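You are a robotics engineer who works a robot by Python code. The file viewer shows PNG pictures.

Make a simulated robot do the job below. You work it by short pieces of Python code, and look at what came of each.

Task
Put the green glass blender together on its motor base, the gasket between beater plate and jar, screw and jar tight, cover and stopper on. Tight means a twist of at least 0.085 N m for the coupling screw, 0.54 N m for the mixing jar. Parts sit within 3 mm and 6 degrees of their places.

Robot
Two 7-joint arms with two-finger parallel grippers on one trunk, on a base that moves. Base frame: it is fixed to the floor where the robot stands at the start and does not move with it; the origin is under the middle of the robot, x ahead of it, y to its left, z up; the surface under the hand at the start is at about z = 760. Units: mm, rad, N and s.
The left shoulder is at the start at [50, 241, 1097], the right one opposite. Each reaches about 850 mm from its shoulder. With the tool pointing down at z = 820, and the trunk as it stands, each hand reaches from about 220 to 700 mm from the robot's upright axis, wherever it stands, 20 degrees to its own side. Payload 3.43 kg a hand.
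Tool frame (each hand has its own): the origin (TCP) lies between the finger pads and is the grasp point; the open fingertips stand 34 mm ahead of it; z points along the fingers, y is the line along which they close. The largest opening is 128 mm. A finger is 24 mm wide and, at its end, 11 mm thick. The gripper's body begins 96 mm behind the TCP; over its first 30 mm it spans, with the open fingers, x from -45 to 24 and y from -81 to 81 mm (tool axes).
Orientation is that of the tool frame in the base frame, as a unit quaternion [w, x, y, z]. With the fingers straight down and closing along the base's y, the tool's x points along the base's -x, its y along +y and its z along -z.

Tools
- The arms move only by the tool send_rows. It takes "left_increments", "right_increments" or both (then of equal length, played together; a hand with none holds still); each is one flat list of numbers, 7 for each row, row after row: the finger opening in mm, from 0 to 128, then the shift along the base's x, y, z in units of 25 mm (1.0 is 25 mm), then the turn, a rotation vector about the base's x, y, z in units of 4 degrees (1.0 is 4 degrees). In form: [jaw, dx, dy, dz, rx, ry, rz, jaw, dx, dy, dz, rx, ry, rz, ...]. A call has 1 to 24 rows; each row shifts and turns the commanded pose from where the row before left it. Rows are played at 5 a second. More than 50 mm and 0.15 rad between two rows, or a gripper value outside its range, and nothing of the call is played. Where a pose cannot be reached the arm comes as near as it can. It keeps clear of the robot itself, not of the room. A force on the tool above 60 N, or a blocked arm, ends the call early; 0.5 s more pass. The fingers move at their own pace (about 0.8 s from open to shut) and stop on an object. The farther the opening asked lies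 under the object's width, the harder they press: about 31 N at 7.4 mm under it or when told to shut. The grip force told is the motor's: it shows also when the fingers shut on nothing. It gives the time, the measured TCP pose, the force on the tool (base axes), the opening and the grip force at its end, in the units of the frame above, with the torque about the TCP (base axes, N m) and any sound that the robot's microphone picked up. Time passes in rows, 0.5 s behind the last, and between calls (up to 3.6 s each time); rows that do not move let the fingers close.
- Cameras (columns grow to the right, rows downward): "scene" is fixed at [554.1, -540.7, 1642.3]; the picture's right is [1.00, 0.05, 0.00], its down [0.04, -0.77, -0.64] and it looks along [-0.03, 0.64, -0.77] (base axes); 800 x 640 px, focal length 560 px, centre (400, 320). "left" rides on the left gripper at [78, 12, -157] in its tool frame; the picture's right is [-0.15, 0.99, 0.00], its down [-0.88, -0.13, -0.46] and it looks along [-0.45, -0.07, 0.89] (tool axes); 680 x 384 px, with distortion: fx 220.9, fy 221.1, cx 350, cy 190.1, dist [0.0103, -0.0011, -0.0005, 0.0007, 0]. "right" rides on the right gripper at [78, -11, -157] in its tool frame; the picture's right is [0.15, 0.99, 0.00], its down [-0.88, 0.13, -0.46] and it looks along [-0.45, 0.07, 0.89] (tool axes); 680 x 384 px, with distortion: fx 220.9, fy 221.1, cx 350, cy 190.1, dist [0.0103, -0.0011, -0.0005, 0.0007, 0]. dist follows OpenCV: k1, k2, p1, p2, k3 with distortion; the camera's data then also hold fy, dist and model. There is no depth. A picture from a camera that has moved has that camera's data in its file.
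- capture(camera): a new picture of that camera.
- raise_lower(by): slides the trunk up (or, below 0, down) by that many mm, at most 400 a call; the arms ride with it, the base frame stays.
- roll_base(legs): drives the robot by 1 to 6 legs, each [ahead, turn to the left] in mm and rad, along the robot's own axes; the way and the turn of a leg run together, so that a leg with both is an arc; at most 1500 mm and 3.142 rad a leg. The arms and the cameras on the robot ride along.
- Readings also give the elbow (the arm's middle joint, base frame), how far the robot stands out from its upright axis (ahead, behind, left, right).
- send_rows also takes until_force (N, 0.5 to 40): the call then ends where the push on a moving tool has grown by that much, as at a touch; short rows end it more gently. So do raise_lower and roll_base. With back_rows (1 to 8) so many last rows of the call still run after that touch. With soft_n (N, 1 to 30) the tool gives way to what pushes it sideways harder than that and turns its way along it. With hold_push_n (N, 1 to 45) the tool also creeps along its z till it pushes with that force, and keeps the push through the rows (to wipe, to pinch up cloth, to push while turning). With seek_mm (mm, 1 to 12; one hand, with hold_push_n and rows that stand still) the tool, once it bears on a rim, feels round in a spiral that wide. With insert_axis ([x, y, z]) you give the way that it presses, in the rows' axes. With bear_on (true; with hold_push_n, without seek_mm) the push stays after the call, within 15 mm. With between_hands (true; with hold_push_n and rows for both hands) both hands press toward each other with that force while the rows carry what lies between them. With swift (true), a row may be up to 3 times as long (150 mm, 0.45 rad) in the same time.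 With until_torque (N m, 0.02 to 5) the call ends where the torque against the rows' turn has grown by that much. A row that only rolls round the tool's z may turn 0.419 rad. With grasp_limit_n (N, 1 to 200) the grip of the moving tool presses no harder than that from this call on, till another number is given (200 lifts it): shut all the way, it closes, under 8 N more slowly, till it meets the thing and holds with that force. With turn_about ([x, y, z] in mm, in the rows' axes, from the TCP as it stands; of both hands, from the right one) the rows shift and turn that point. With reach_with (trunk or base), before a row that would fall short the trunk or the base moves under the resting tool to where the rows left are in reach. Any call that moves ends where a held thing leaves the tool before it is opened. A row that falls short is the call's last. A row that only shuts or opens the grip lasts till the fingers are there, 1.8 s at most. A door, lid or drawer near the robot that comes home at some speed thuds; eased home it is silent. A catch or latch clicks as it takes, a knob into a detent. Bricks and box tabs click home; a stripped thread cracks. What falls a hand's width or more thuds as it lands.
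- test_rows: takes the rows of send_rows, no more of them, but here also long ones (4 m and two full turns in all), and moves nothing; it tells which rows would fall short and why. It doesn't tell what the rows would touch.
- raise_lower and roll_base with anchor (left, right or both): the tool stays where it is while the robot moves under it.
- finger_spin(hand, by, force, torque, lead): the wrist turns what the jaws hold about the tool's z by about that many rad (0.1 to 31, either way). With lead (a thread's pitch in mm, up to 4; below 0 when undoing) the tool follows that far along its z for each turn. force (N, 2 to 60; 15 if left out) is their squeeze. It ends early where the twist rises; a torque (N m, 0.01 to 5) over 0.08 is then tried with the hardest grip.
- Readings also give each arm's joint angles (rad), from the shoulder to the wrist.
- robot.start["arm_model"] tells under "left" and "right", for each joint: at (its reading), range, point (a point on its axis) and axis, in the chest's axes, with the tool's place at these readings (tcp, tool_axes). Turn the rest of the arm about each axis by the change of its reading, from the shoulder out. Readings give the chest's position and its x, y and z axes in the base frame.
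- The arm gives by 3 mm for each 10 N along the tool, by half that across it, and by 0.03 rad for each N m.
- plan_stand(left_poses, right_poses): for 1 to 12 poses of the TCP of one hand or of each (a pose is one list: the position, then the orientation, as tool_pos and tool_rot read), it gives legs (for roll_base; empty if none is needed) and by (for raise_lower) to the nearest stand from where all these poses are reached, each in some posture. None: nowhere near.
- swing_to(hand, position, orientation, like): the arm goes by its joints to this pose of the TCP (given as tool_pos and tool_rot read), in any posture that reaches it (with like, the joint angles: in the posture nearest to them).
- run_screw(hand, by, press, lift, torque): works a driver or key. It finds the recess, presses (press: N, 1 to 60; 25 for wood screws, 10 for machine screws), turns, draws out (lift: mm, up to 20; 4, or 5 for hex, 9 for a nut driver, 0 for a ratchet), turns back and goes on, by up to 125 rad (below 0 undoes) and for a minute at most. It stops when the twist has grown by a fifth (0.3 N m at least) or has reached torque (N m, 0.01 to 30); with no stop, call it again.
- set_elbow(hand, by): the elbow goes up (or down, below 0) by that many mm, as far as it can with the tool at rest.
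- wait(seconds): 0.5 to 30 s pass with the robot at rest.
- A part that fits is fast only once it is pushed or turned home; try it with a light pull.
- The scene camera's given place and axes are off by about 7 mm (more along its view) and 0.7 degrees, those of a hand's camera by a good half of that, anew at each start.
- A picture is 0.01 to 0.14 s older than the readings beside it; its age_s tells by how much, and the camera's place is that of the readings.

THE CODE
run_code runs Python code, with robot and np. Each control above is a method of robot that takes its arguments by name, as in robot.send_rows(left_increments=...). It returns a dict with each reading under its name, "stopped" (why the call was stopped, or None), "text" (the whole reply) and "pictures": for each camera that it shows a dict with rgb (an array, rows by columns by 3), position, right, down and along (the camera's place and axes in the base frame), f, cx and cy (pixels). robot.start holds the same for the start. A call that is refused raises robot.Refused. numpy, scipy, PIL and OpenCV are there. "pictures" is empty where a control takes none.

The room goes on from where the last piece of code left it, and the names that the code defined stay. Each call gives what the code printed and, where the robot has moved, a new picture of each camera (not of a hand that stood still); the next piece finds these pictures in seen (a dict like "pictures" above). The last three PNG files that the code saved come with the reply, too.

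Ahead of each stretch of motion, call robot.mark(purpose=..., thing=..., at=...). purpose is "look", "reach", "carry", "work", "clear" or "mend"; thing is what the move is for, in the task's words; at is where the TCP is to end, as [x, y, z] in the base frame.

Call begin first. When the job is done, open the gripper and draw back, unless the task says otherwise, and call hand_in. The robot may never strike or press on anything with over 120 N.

Request:
begin()

```text
The code runs in /workdir/runs/start0.
time_s: 0.0
left_tool_pos: [298.0, 324.5, 1074.6]
left_tool_rot: [0.0, 0.0, 1.0, 0.0]
left_contact_force: [0.4, 0.7, -0.6]
left_moment: [0.03, 0.02, 0.01]
left_finger_gap: 127.8
left_grasp_force: 0.1
left_joint angles: [-0.009, 2.065, 0.546, 2.103, -0.871, 1.719, -2.412]
left_elbow: [68.7, 510.2, 1253.5]
right_tool_pos: [371.7, 19.2, 1120.1]
right_tool_rot: [0.0, 0.001, 1.0, 0.0]
right_contact_force: [-0.2, -0.3, 0.1]
right_moment: [-0.01, 0.01, 0.0]
right_finger_gap: 128.0
right_grasp_force: 0.0
right_joint angles: [1.988, 0.086, -1.223, 1.415, -1.183, 1.984, -1.653]
right_elbow: [332.6, -249.1, 1230.2]
trunk travel left (down, up): [-269.0, 132.0]
robot x, y, heading: [-1.9, -3.7, 0.002]
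stands out: [417.0, 280.0, 583.0, 313.0]
chest position: [-1.3, -0.5, 1097.0]
chest axes: [[1.0, 0.0, 0.0], [0.0, 1.0, 0.0], [0.0, 0.0, 1.0]]
at 0 s; pictures: scene, right, left
```

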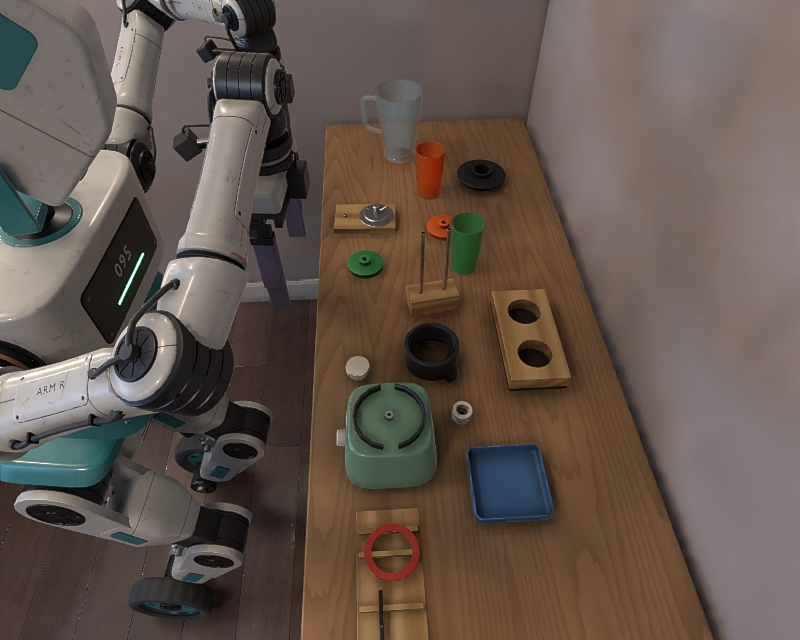

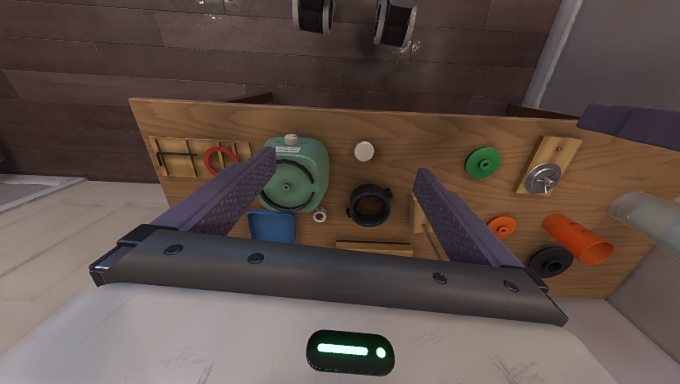

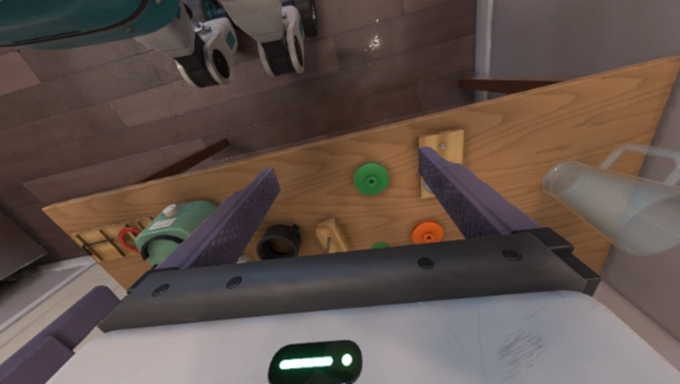

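```python
from PIL import Image
import cv2, json
S=robot.start
print(S.keys())
print(S['arm_model'])
P=S['pictures']
for k,v in P.items():
    print(k,{a:b for a,b in v.items() if a!='rgb'})
def crop(p,box,s,name):
    im=Image.fromarray(p['rgb'] if isinstance(p,dict) else p).crop(box)
    im=im.resize((int(im.width*s),int(im.height*s)),Image.LANCZOS); im.save(name)
crop(P['scene'],(320,60,540,300),5,'a.png')
crop(P['scene'],(320,270,590,500),4.5,'b.png')
crop(P['scene'],(320,430,590,640),4.5,'c.png')
```

```text
dict_keys(['stopped', 'text', 'time_s', 'left_tool_pos', 'left_tool_rot', 'left_contact_force', 'left_moment', 'left_finger_gap', 'left_grasp_force', 'left_joint angles', 'left_elbow', 'right_tool_pos', 'right_tool_rot', 'right_contact_force', 'right_moment', 'right_finger_gap', 'right_grasp_force', 'right_joint angles', 'right_elbow', 'trunk travel left (down, up)', 'robot x, y, heading', 'stands out', 'chest position', 'chest axes', 'pictures', 'arm_model'])
{'left': {'at': [-0.0082, 2.06403, 0.54716, 2.10347, -0.87092, 1.7195, -2.4117], 'range': [[-1.15192, 2.96706], [-0.40143, 2.56563], [-2.56563, 2.56563], [0.03491, 2.51327], [-2.86234, 2.86234], [-2.00713, 2.00713], [-3.00197, 3.00197]], 'point': [[50.0, 176.8, 0.0], [50.0, 241.2, 0.0], [50.4, 323.1, 44.0], [68.4, 509.3, 155.8], [147.9, 458.6, 182.8], [298.2, 324.1, 213.0], [298.2, 324.1, 158.0]], 'axis': [[0.0, -1.0, 0.0], [1.0, 0.0, -0.0082], [-0.0039, -0.8808, -0.4735], [0.514, 0.4044, -0.7565], [-0.737, 0.6595, -0.1482], [0.6669, 0.7452, -0.0001], [0.0, 0.0001, 1.0]], 'slides': [False, False, False, False, False, False, False], 'tcp': [298.2, 324.1, -23.0], 'tool_axes': [[-1.0, 0.0, 0.0], [0.0, 1.0, -0.0001], [0.0, -0.0001, -1.0]]}, 'right': {'at': [1.98828, 0.08517, -1.22348, 1.41599, -1.18316, 1.98461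, -1.65213], 'range': [[-1.15192, 2.96706], [-0.40143, 2.56563], [-2.56563, 2.56563], [0.03491, 2.51327], [-2.86234, 2.86234], [-2.00713, 2.00713], [-3.00197, 3.00197]], 'point': [[50.0, -176.7, 0.0], [50.0, -241.1, 0.0], [134.7, -249.1, 37.6], [331.1, -248.8, 132.1], [356.6, -165.7, 177.6], [372.1, 20.4, 259.5], [372.1, 20.4, 204.5]], 'axis': [[0.0, -1.0, 0.0], [0.4055, 0.0, -0.9141], [0.9108, -0.085, 0.404], [-0.4077, -0.3391, 0.8478], [0.0762, 0.9126, 0.4017], [-0.9965, 0.0833, 0.0], [0.0, -0.0004, -1.0]], 'slides': [False, False, False, False, False, False, False], 'tcp': [372.1, 20.3, 23.5], 'tool_axes': [[-1.0, 0.0021, 0.0], [0.0021, 1.0, -0.0004], [0.0, -0.0004, -1.0]]}}
scene {'position': array([ 554.1, -540.7, 1642.3]), 'right': array([0.9989, 0.0469, 0.    ]), 'down': array([ 0.036 , -0.7682, -0.6392]), 'along': array([-0.0299,  0.6385, -0.7691]), 'f': 559.6, 'cx': 400.0, 'cy': 320.0, 'age_s': 0.024}
right {'position': array([ 295.1,    9. , 1278.3]), 'right': array([-0.1437,  0.9896, -0.002 ]), 'down': array([0.8807, 0.1288, 0.456 ]), 'along': array([ 0.4515,  0.0638, -0.89  ]), 'f': 220.9, 'cx': 350.0, 'cy': 190.1, 'fy': 221.1, 'dist': array([ 0.0103, -0.0011, -0.0005,  0.0007,  0.    ]), 'model': 'radial', 'age_s': 0.042}
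left {'position': array([ 219.9,  335.4, 1231.8]), 'right': array([0.1472, 0.9891, 0.001 ]), 'down': array([ 0.8801, -0.1315,  0.4562]), 'along': array([ 0.4514, -0.0663, -0.8899]), 'f': 220.9, 'cx': 350.0, 'cy': 190.1, 'fy': 221.1, 'dist': array([ 0.0103, -0.0011, -0.0005,  0.0007,  0.    ]), 'model': 'radial', 'age_s': 0.022}
at 0 s; pictures: a.png, b.png, c.png
```

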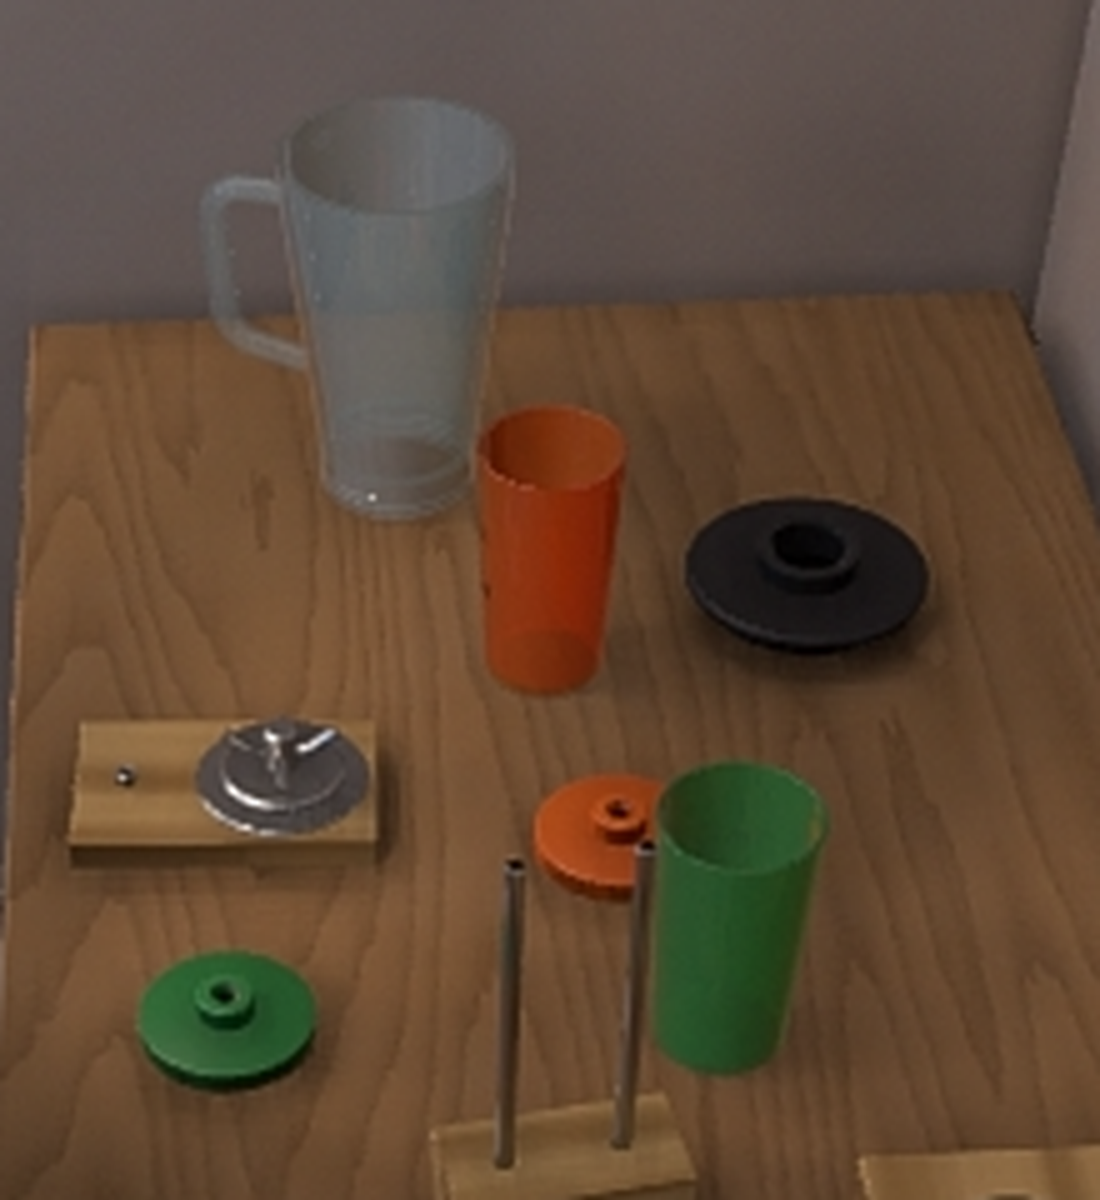

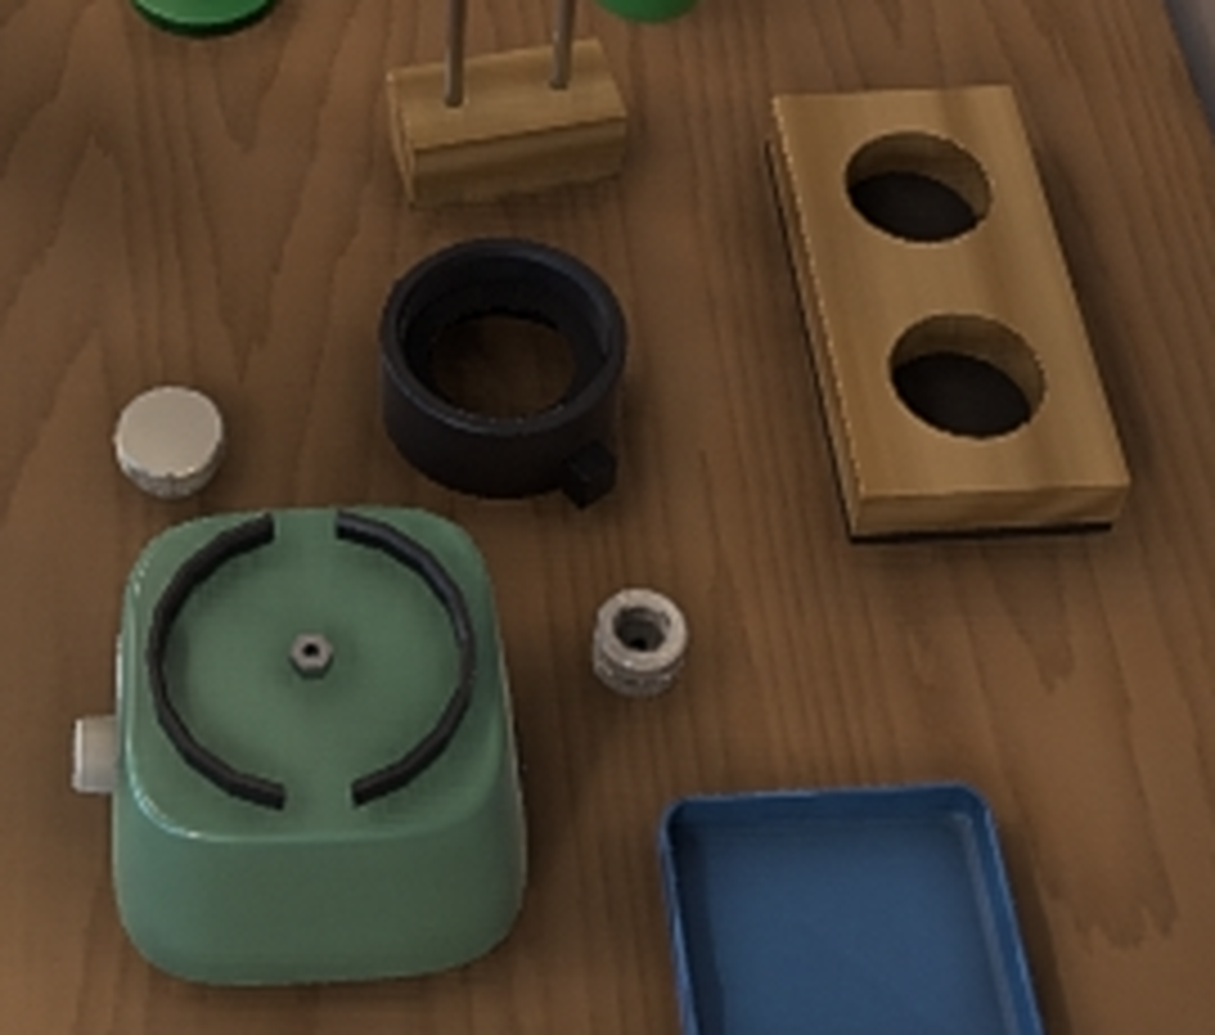

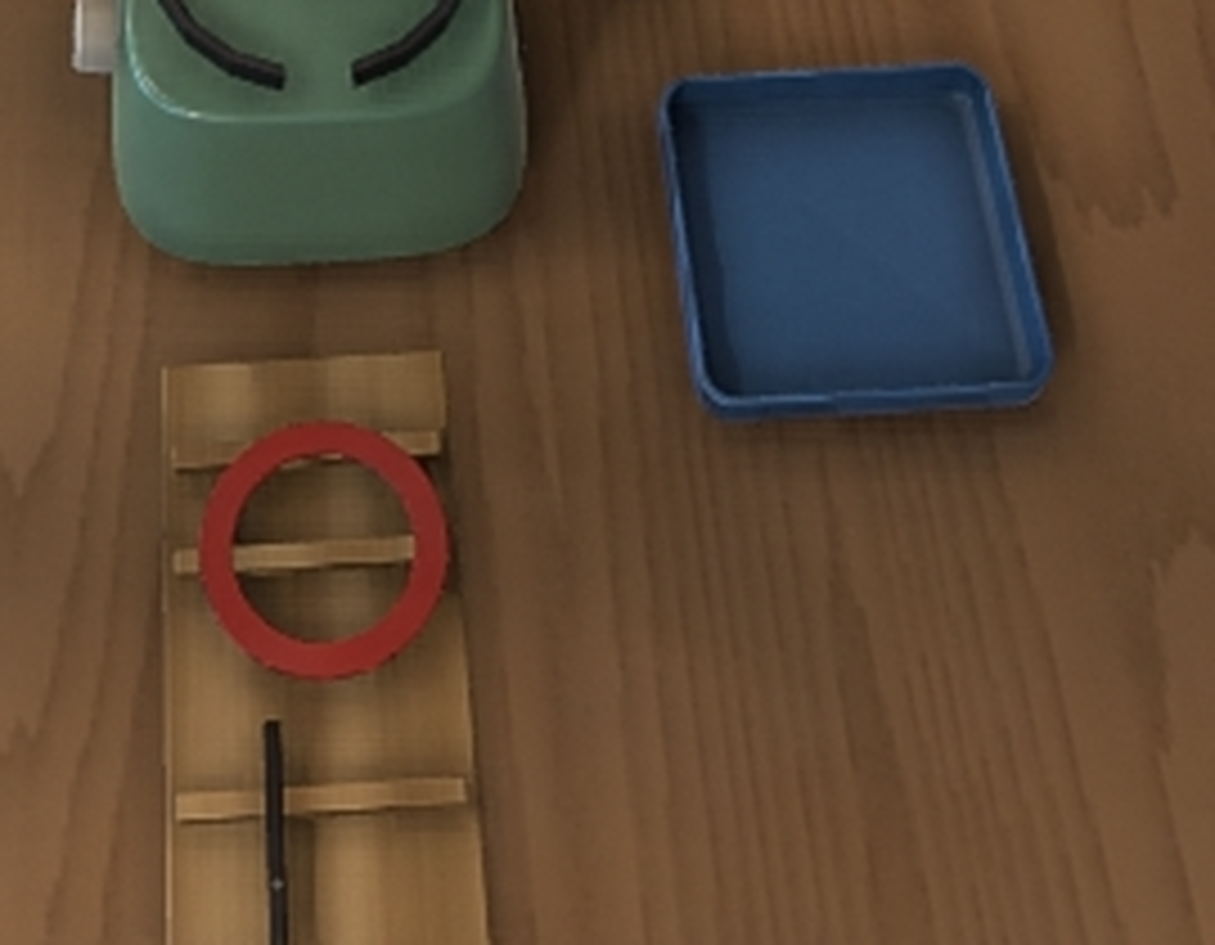

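```python
crop(P['right'],(130,110,400,260),5,'a.png')
crop(P['right'],(400,110,680,300),5,'b.png')
crop(P['left'],(340,110,680,280),4,'c.png')
```

```text
at 0 s; pictures: a.png, b.png, c.png
```

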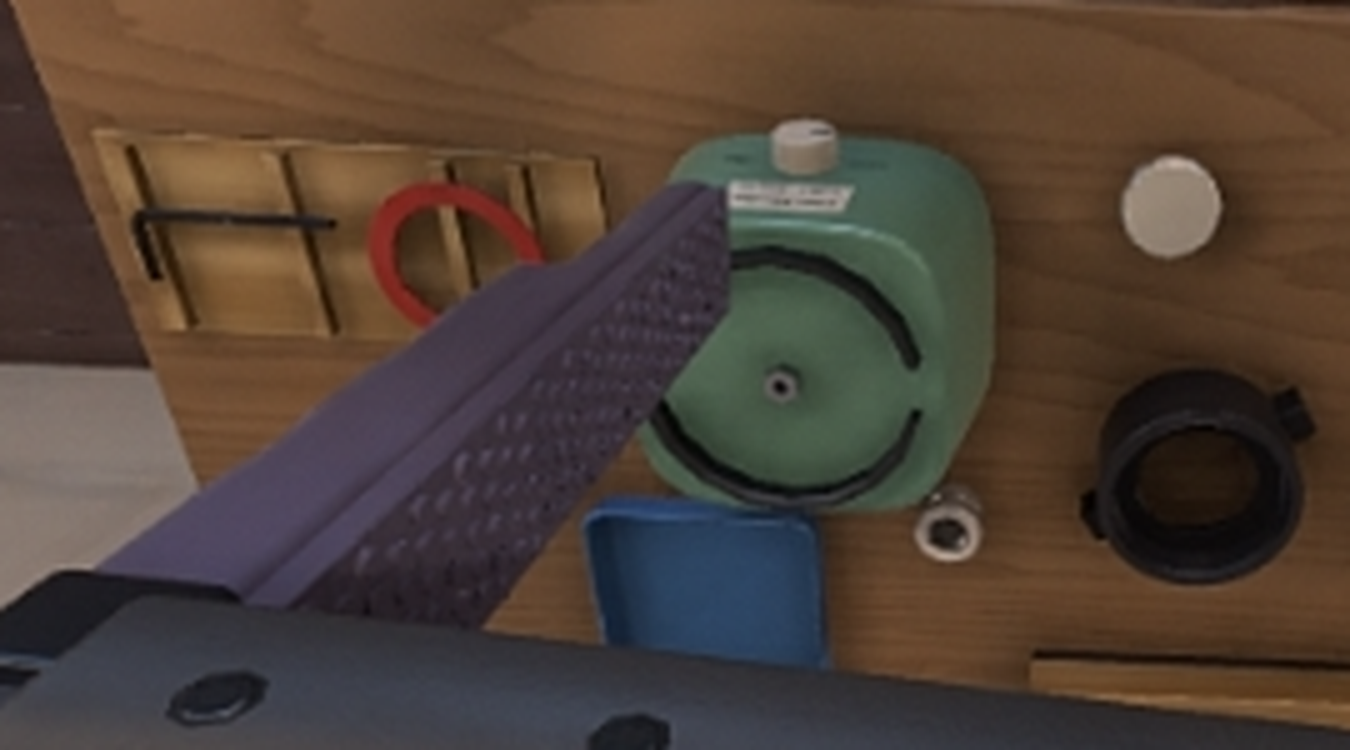

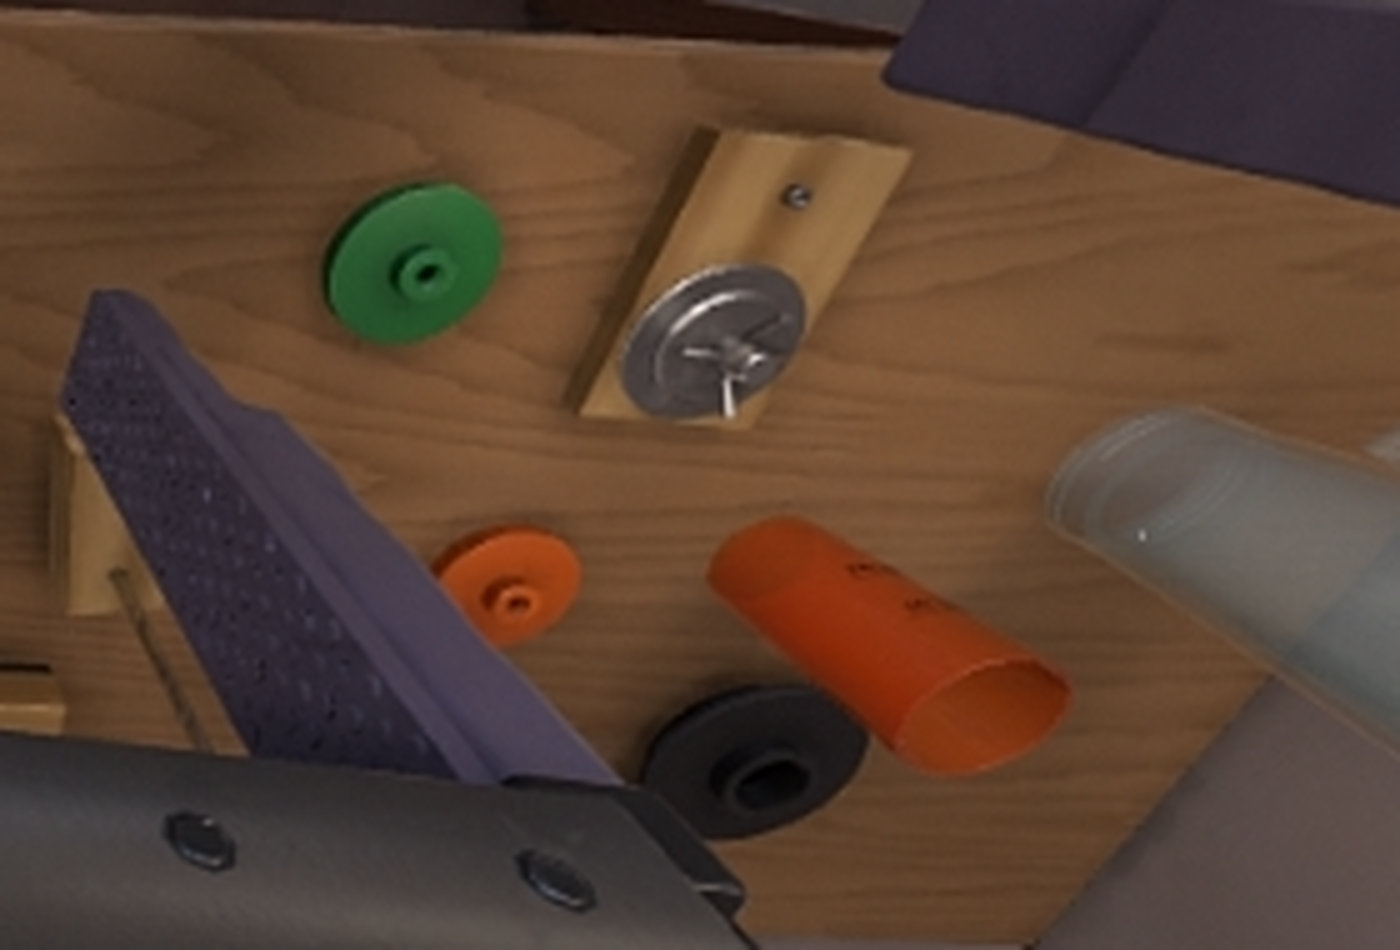

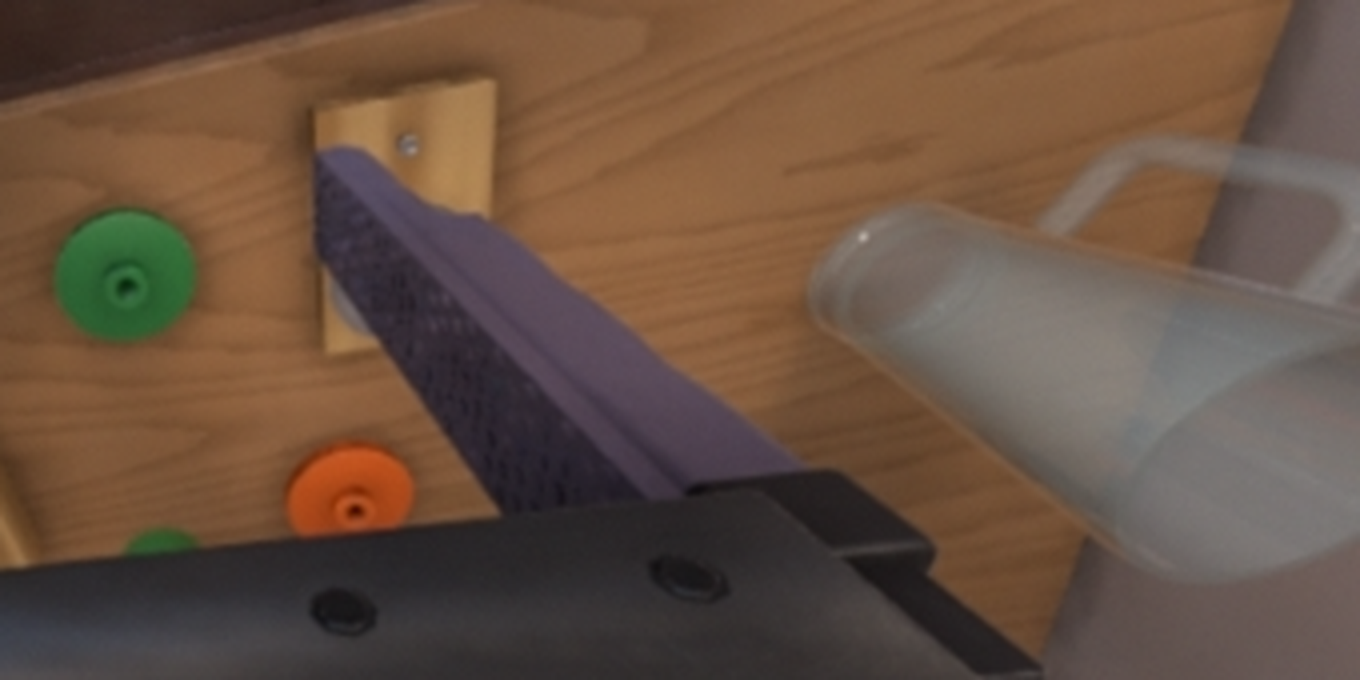

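```python
from scipy.spatial.transform import Rotation as Ro
from scipy.optimize import least_squares
import pickle, time
np.set_printoptions(precision=2,suppress=True,linewidth=150)
def avg(cam,n=6):
    ims=[]
    for i in range(n):
        r=robot.capture(camera=cam); p=r['pictures'][cam]; ims.append(p['rgb'].astype(float))
    p=dict(p); p['rgb']=np.clip(np.mean(ims,0)+.5,0,255).astype(np.uint8); p['cam']=cam
    return p
def ray(p,uv):
    if 'dist' in p:
        K=np.array([[p['f'],0,p['cx']],[0,p['fy'],p['cy']],[0,0,1]])
        x,y=cv2.undistortPoints(np.array([[uv]],float),K,np.array(p['dist']))[0,0]
    else: x=(uv[0]-p['cx'])/p['f']; y=(uv[1]-p['cy'])/p['f']
    d=x*p['right']+y*p['down']+p['along']; return np.array(p['position']),d/np.linalg.norm(d)
def onz(p,uv,z):
    o,d=ray(p,uv); return o+d*(z-o[2])/d[2]
def proj(p,X):
    X=np.atleast_2d(X)-p['position']; x=X@p['right']/(X@p['along']); y=X@p['down']/(X@p['along'])
    if 'dist' in p:
        k1,k2,p1,p2,k3=p['dist']; r2=x*x+y*y; k=1+k1*r2+k2*r2*r2
        x,y=x*k+2*p1*x*y+p2*(r2+2*x*x), y*k+p1*(r2+2*y*y)+2*p2*x*y
    return np.c_[x*p['f']+p['cx'],y*p.get('fy',p['f'])+p['cy']]
def tri(obs):
    A=np.zeros((3,3));b=np.zeros(3)
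    for p,uv in obs:
        o,d=ray(p,uv);M=np.eye(3)-np.outer(d,d);A+=M;b+=M@o
    X=np.linalg.solve(A,b); return X,[ (proj(p,X)[0]-uv).round(1) for p,uv in obs]
r=robot.capture(camera='scene'); print(r['text'],r.keys())
s0=avg('scene');r0=avg('right');l0=avg('left')
print('shaft',tri([(s0,(320+311/4.5,270+650/4.5)),(r0,(130+779/5,110+386/5))]))
print('coupling',tri([(s0,(320+640/4.5,270+629/4.5)),(r0,(130+947/5,110+533/5))]))
print('stopper',tri([(s0,(320+169/4.5,270+432/4.5)),(r0,(130+1171/5,110+207/5))]))
print('collar',tri([(s0,(320+503/4.5,270+337/4.5)),(r0,(130+1202/5,110+495/5))]))
print('screw',tri([(s0,(320+125/5,60+775/5)),(r0,(400+797/5,110+196/5)),(l0,(340+408/4,110+144/4))]))
print('greenlid',tri([(s0,(320+223/5,60+991/5)),(r0,(400+428/5,110+273/5)),(l0,(340+126/4,110+285/4))]))
print('orangelid',tri([(s0,(320+618/5,60+809/5)),(r0,(400+516/5,110+603/5)),(l0,(340+355/4,110+510/4))]))
print('beater',tri([(s0,(320+280/5,60+735/5)),(r0,(400+752/5,110+358/5))]))
print('cover',tri([(s0,(320+807/5,60+545/5)),(r0,(400+772/5,110+782/5))]))
print('keytip',tri([(s0,(320+272/4.5,430+720/4.5)),(r0,(130+335/5,110+223/5))]))
print('table corner',tri([(s0,(326,125)),(l0,(679,56))]))
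crop(s0,(335,340,485,460),8,'a.png')
crop(s0,(325,190,405,245),14,'b.png')
crop(r0,(140,125,260,195),10,'c.png')
```

```text
taken dict_keys(['stopped', 'text', 'taken', 'pictures'])
shaft (array([515.53, -93.6 , 869.63]), [array([-0.3,  0.2]), array([0.1, 0.3])])
coupling (array([640.07, -25.49, 779.24]), [array([-0. ,  0.1]), array([0. , 0.1])])
stopper (array([445.32,  63.7 , 773.53]), [array([-0.1,  0.1]), array([0.1, 0.1])])
collar (array([584.49, 102.45, 797.88]), [array([ 0.2, -0.2]), array([-0.1, -0.2])])
screw (array([375.32, 507.19, 773.19]), [array([ 1.1, -1.6]), array([-1.3, -0.4]), array([-0.7, -1.1])])
greenlid (array([434.29, 353.18, 778.09]), [array([ 0.3, -0.8]), array([-0.9, -0.2]), array([ 0. , -0.3])])
orangelid (array([609.8, 479.9, 782.6]), [array([ 0.6, -1. ]), array([-0.3, -0. ]), array([-0.6, -0.8])])
beater (array([448.34, 512.03, 793.53]), [array([ 0.3, -0.8]), array([-0.8, -0.5])])
cover (array([705.05, 677.39, 791.62]), [array([ 0.1, -0.5]), array([-0.6, -0.3])])
keytip (array([ 513.48, -326.9 ,  771.91]), [array([-1.6,  0.8]), array([0.7, 1. ])])
table corner (array([275.13, 912.86, 765.2 ]), [array([ 0.9, -1.6]), array([-3.7, -1.1])])
at 0 s; pictures: a.png, b.png, c.png
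```

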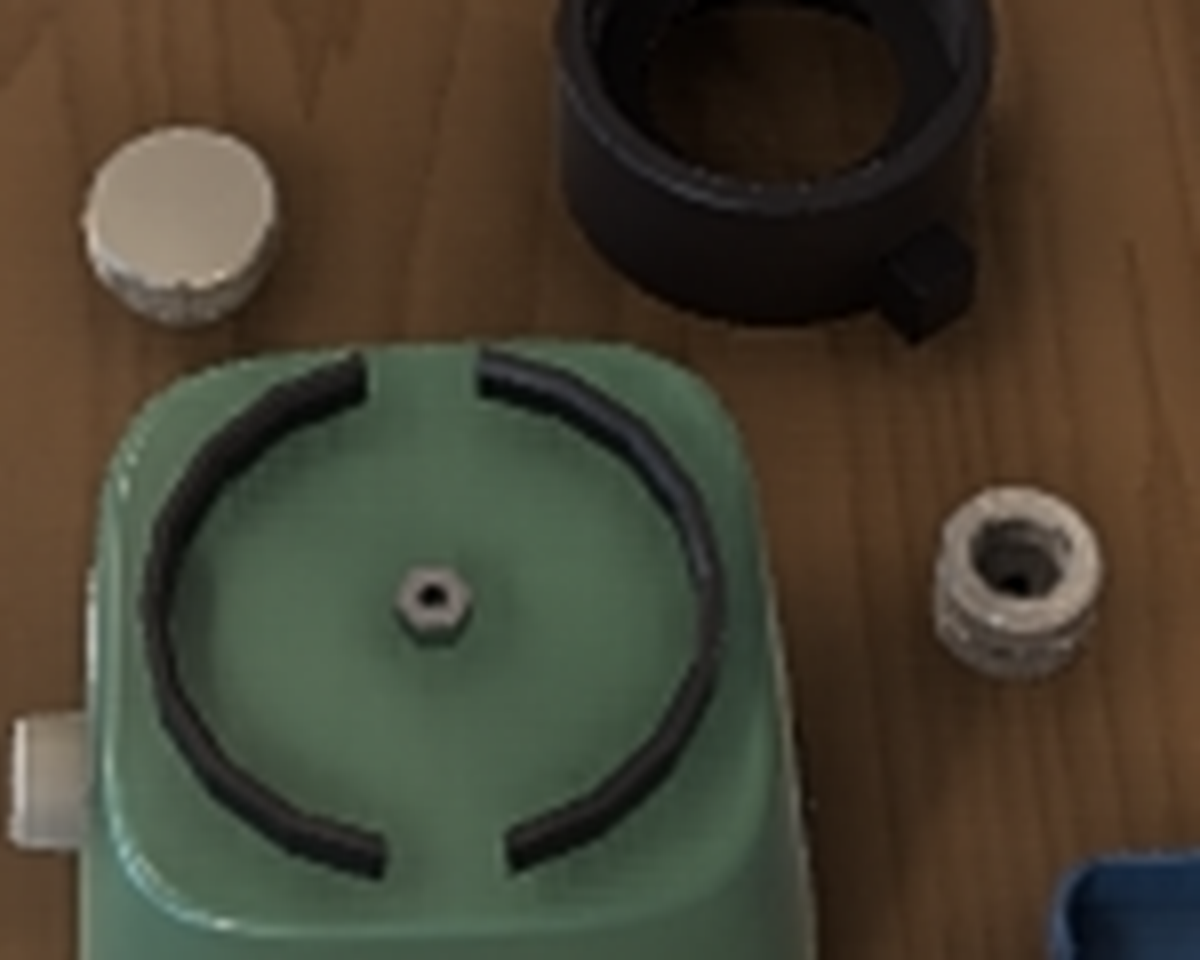

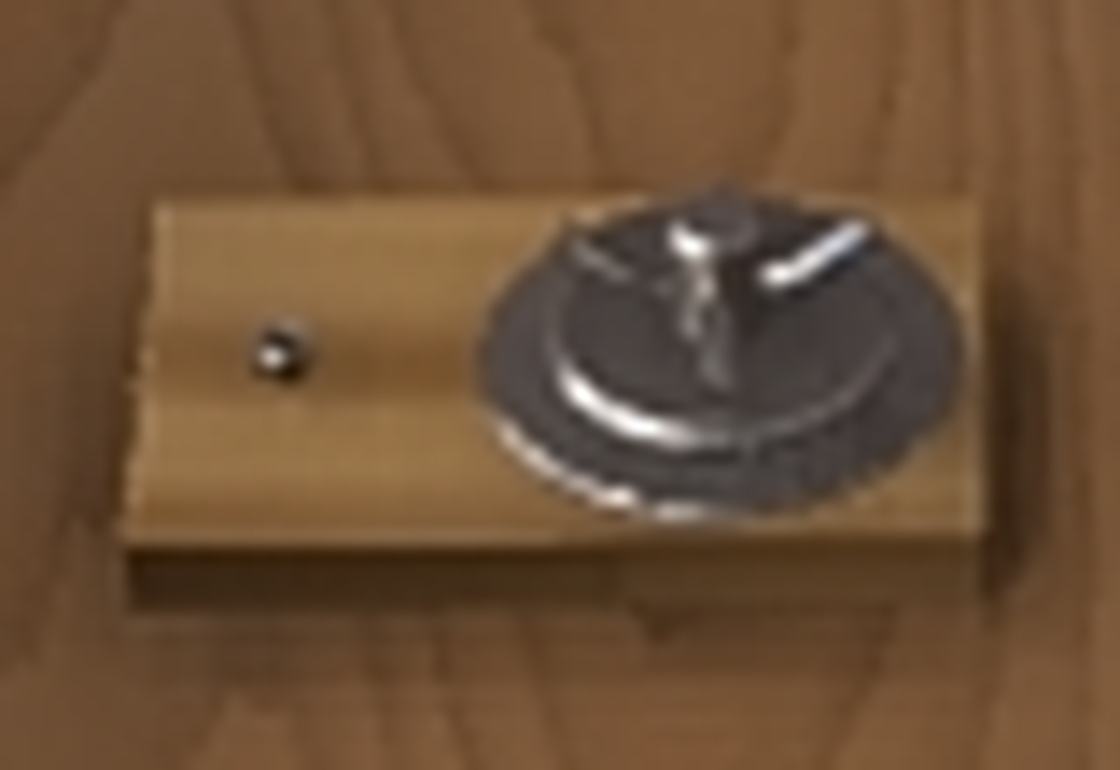

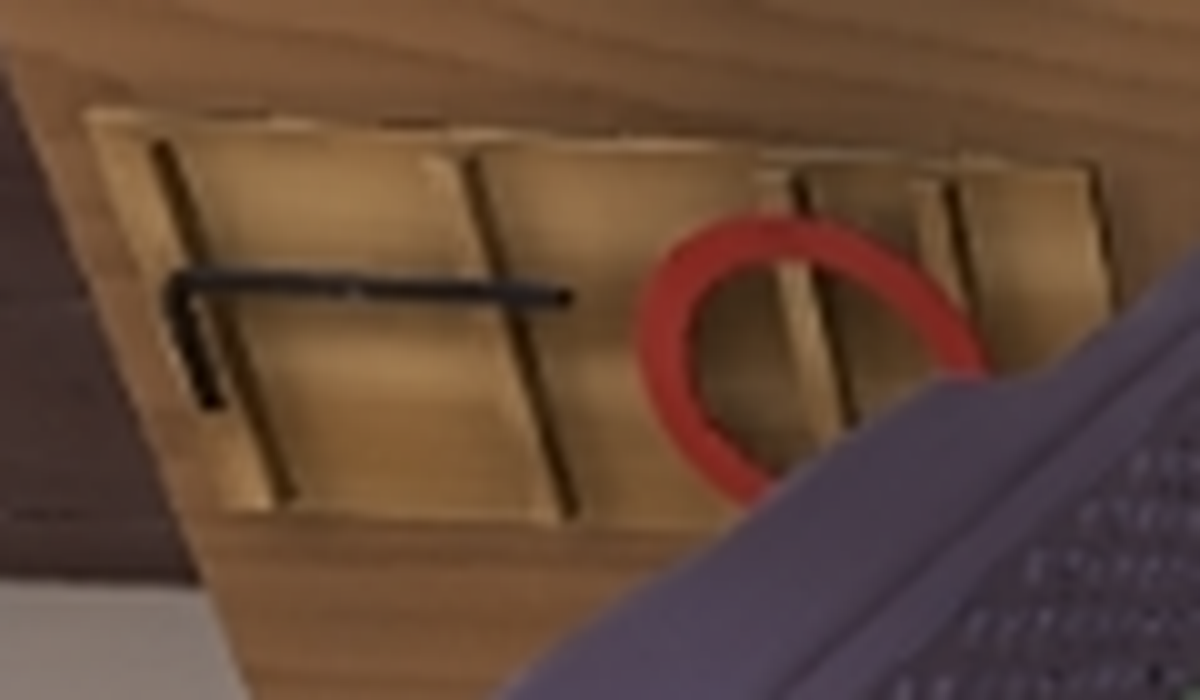

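```python
def topview(p,x0,x1,y0,y1,z,s,grid=None,gain=1.0):
    # picture up = +x, left = +y
    xs=np.arange(x1,x0,-1/s); ys=np.arange(y1,y0,-1/s)
    X,Y=np.meshgrid(xs,ys,indexing='ij')
    uv=proj(p,np.c_[X.ravel(),Y.ravel(),np.full(X.size,z)]).reshape(X.shape+(2,)).astype(np.float32)
    im=cv2.remap(p['rgb'],uv[...,0]-.5,uv[...,1]-.5,cv2.INTER_CUBIC)
    if gain!=1: im=(255*(im/255.)**(1/gain)).astype(np.uint8)
    im=np.ascontiguousarray(im)
    if grid:
        for x in np.arange(np.ceil(x0/grid)*grid,x1,grid):
            r=int(round((x1-x)*s)); cv2.line(im,(0,r),(12,r),(255,255,0),1); cv2.putText(im,'%d'%x,(14,r+4),0,.4,(255,255,0),1)
            for y in np.arange(np.ceil(y0/grid)*grid,y1,grid):
                cv2.circle(im,(int(round((y1-y)*s)),r),1,(255,255,0),-1)
        for y in np.arange(np.ceil(y0/grid)*grid,y1,grid):
            c=int(round((y1-y)*s)); cv2.line(im,(c,0),(c,12),(255,255,0),1); cv2.putText(im,'%d'%y,(c-12,24),0,.4,(255,255,0),1)
    return im
def save(im,n): Image.fromarray(im).save(n)
save(topview(s0,250,950,-600,1100,775,0.9,100),'a.png')
save(topview(r0,250,950,-600,1100,775,0.9,100),'b.png')
save(topview(s0,420,610,-190,0,869.6,5,20),'c.png')
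print('jar bottom',tri([(s0,(320+397/5,60+475/5)),(r0,(400+1130/5,110+470/5)),(l0,(340+880/4,110+268/4))]))
for z in [930,940,950,960,970]: print(onz(s0,(320+398/5,60+156/5),z), np.linalg.norm(onz(s0,(320+281/5,60+156/5),z)-onz(s0,(320+514/5,60+156/5),z)))
```

```text
jar bottom (array([492.31, 777.53, 762.55]), [array([ 0.6, -1.6]), array([-0.5,  0. ]), array([-1.8, -1.2])])
[490.5  795.59 930.  ] 116.82010171486603
[491.4  776.83 940.  ] 115.18006097760838
[492.29 758.07 950.  ] 113.5400202403507
[493.18 739.31 960.  ] 111.89997950309306
[494.08 720.55 970.  ] 110.25993876583524
at 0 s; pictures: a.png, b.png, c.png
```

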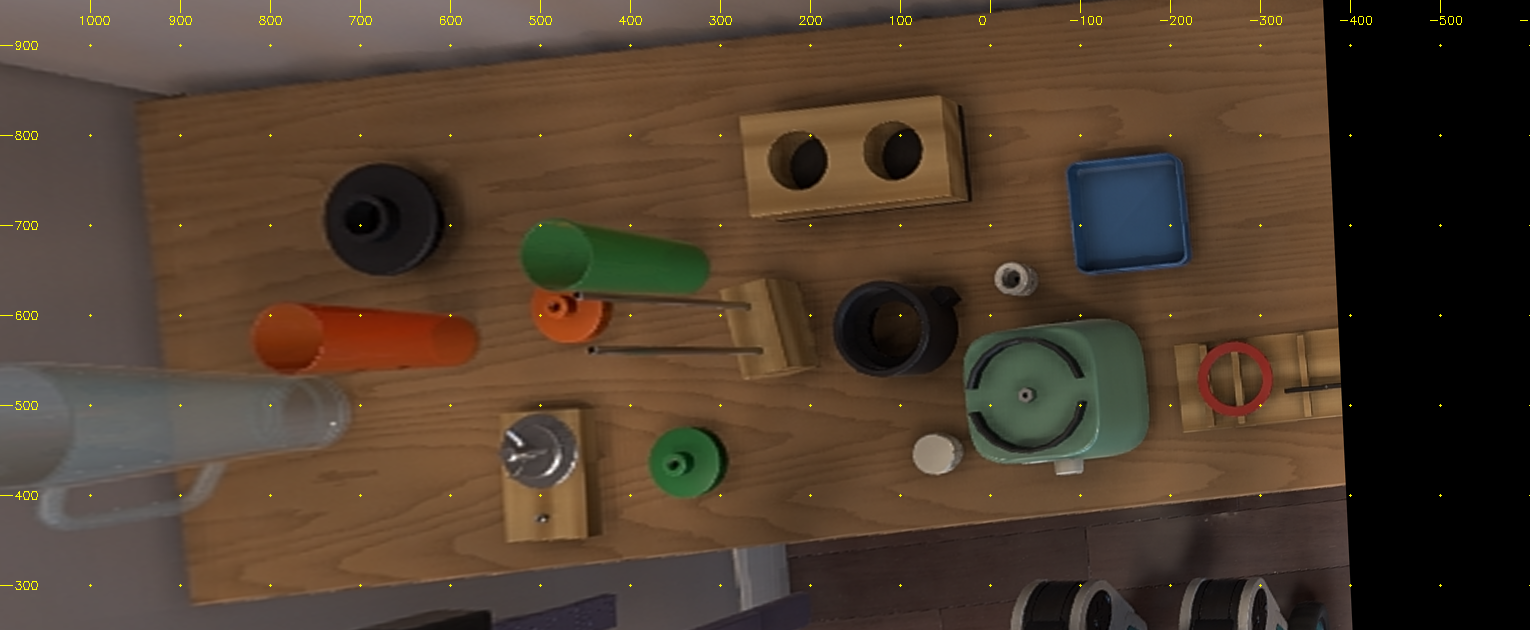

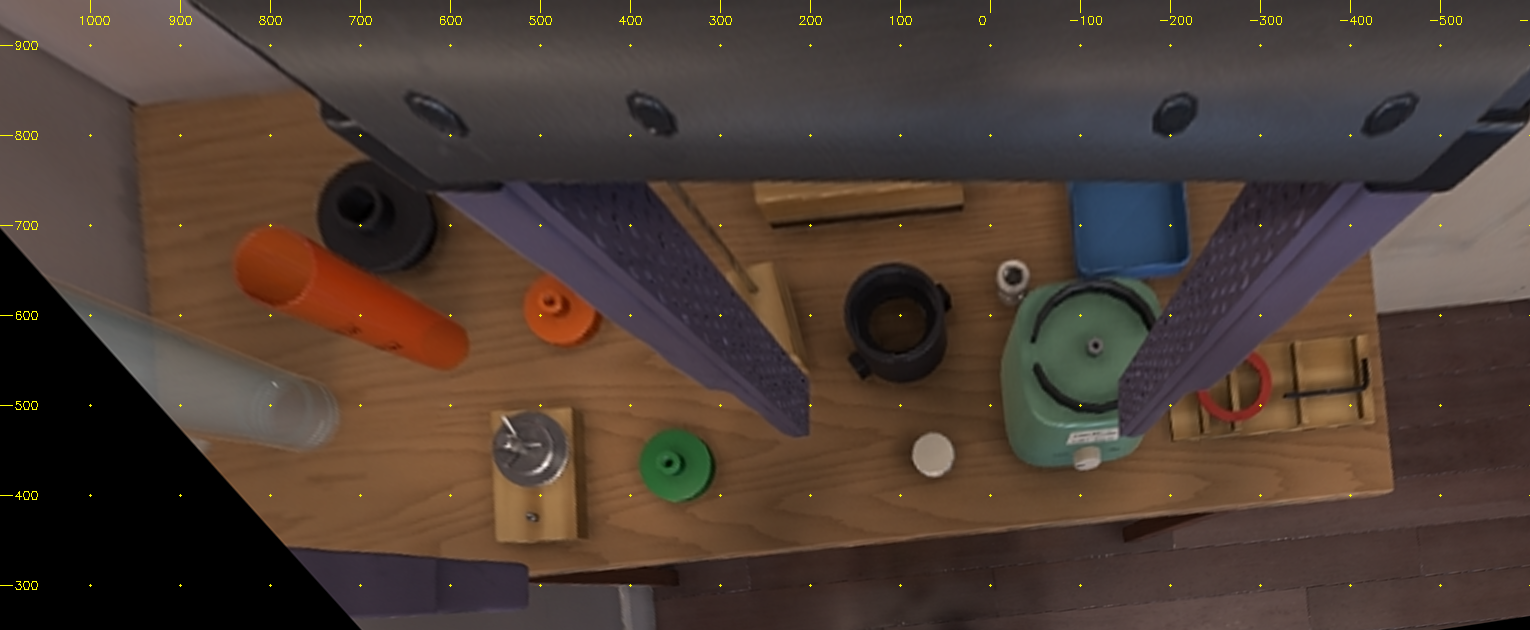

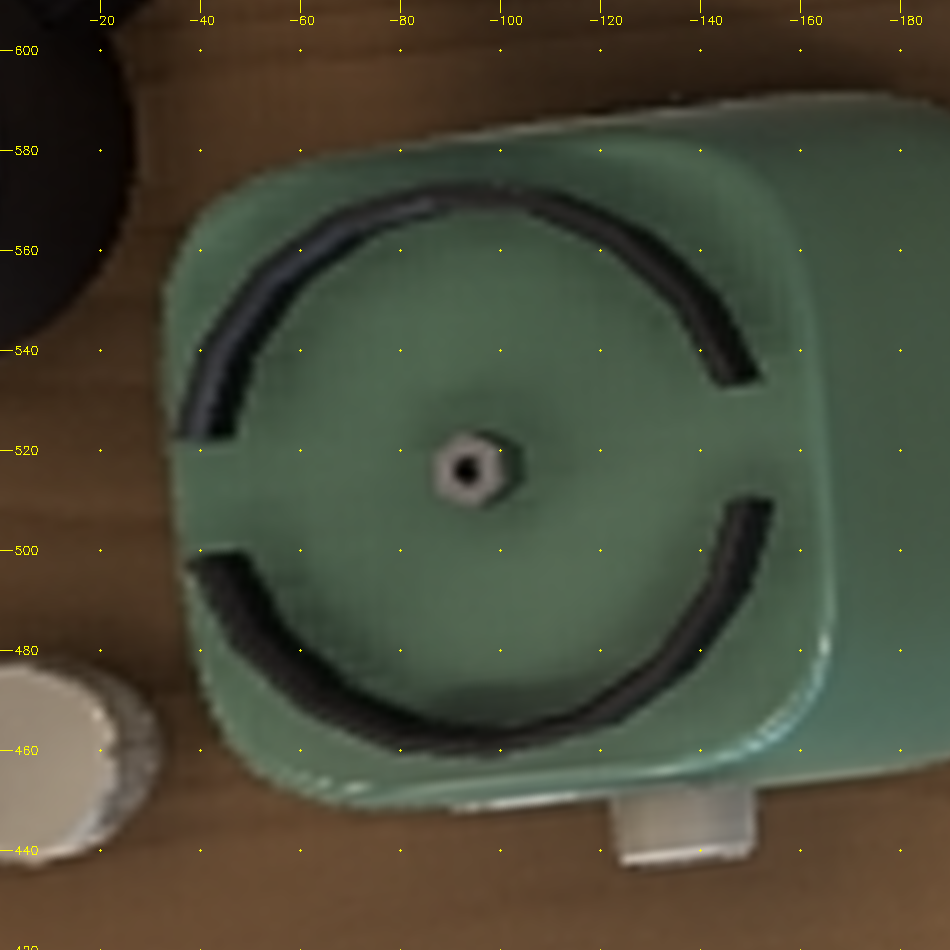

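```python
def Rdown(yaw):  # yaw in deg; 0 = start orientation
    return Ro.from_euler('z',yaw,degrees=True)*Ro.from_matrix(np.diag([-1,1,-1.]))
def q(R): x=R.as_quat(); return [float(x[3]),*map(float,x[:3])]
def Rq(w): return Ro.from_quat([w[1],w[2],w[3],w[0]])
L=[[375,507,810]+q(Rdown(0)),[492,777,930]+q(Rdown(0)),[705,677,810]+q(Rdown(0)),[515,-94,930]+q(Rdown(0)),[515,-94,1130]+q(Rdown(0))]
Rr=[[640,-25,790]+q(Rdown(0)),[584,102,800]+q(Rdown(0)),[515,-365,800]+q(Rdown(-90)),[515,-94,900]+q(Rdown(0)),[515,-94,1130]+q(Rdown(0)),[445,64,790]+q(Rdown(0))]
print(robot.plan_stand(left_poses=L,right_poses=Rr)['text'])
for p,n in [(s0,'a.png'),(l0,'b.png'),(r0,'c.png')]:
    im=cv2.resize(p['rgb'],None,fx=2,fy=2)
    for y in [-150,0,150]:
        for x in [0,50,100,150,200,250]:
            u=proj(p,[x,y,750])[0]*2
            cv2.circle(im,(int(u[0]),int(u[1])),3,(255,255,0),-1); cv2.putText(im,'%d,%d'%(x,y),(int(u[0])-20,int(u[1])-6),0,.35,(255,255,0),1)
    save(im,n)
```

```text
legs: None
by: None
at 0 s; pictures: scene, a.png, b.png, c.png
```

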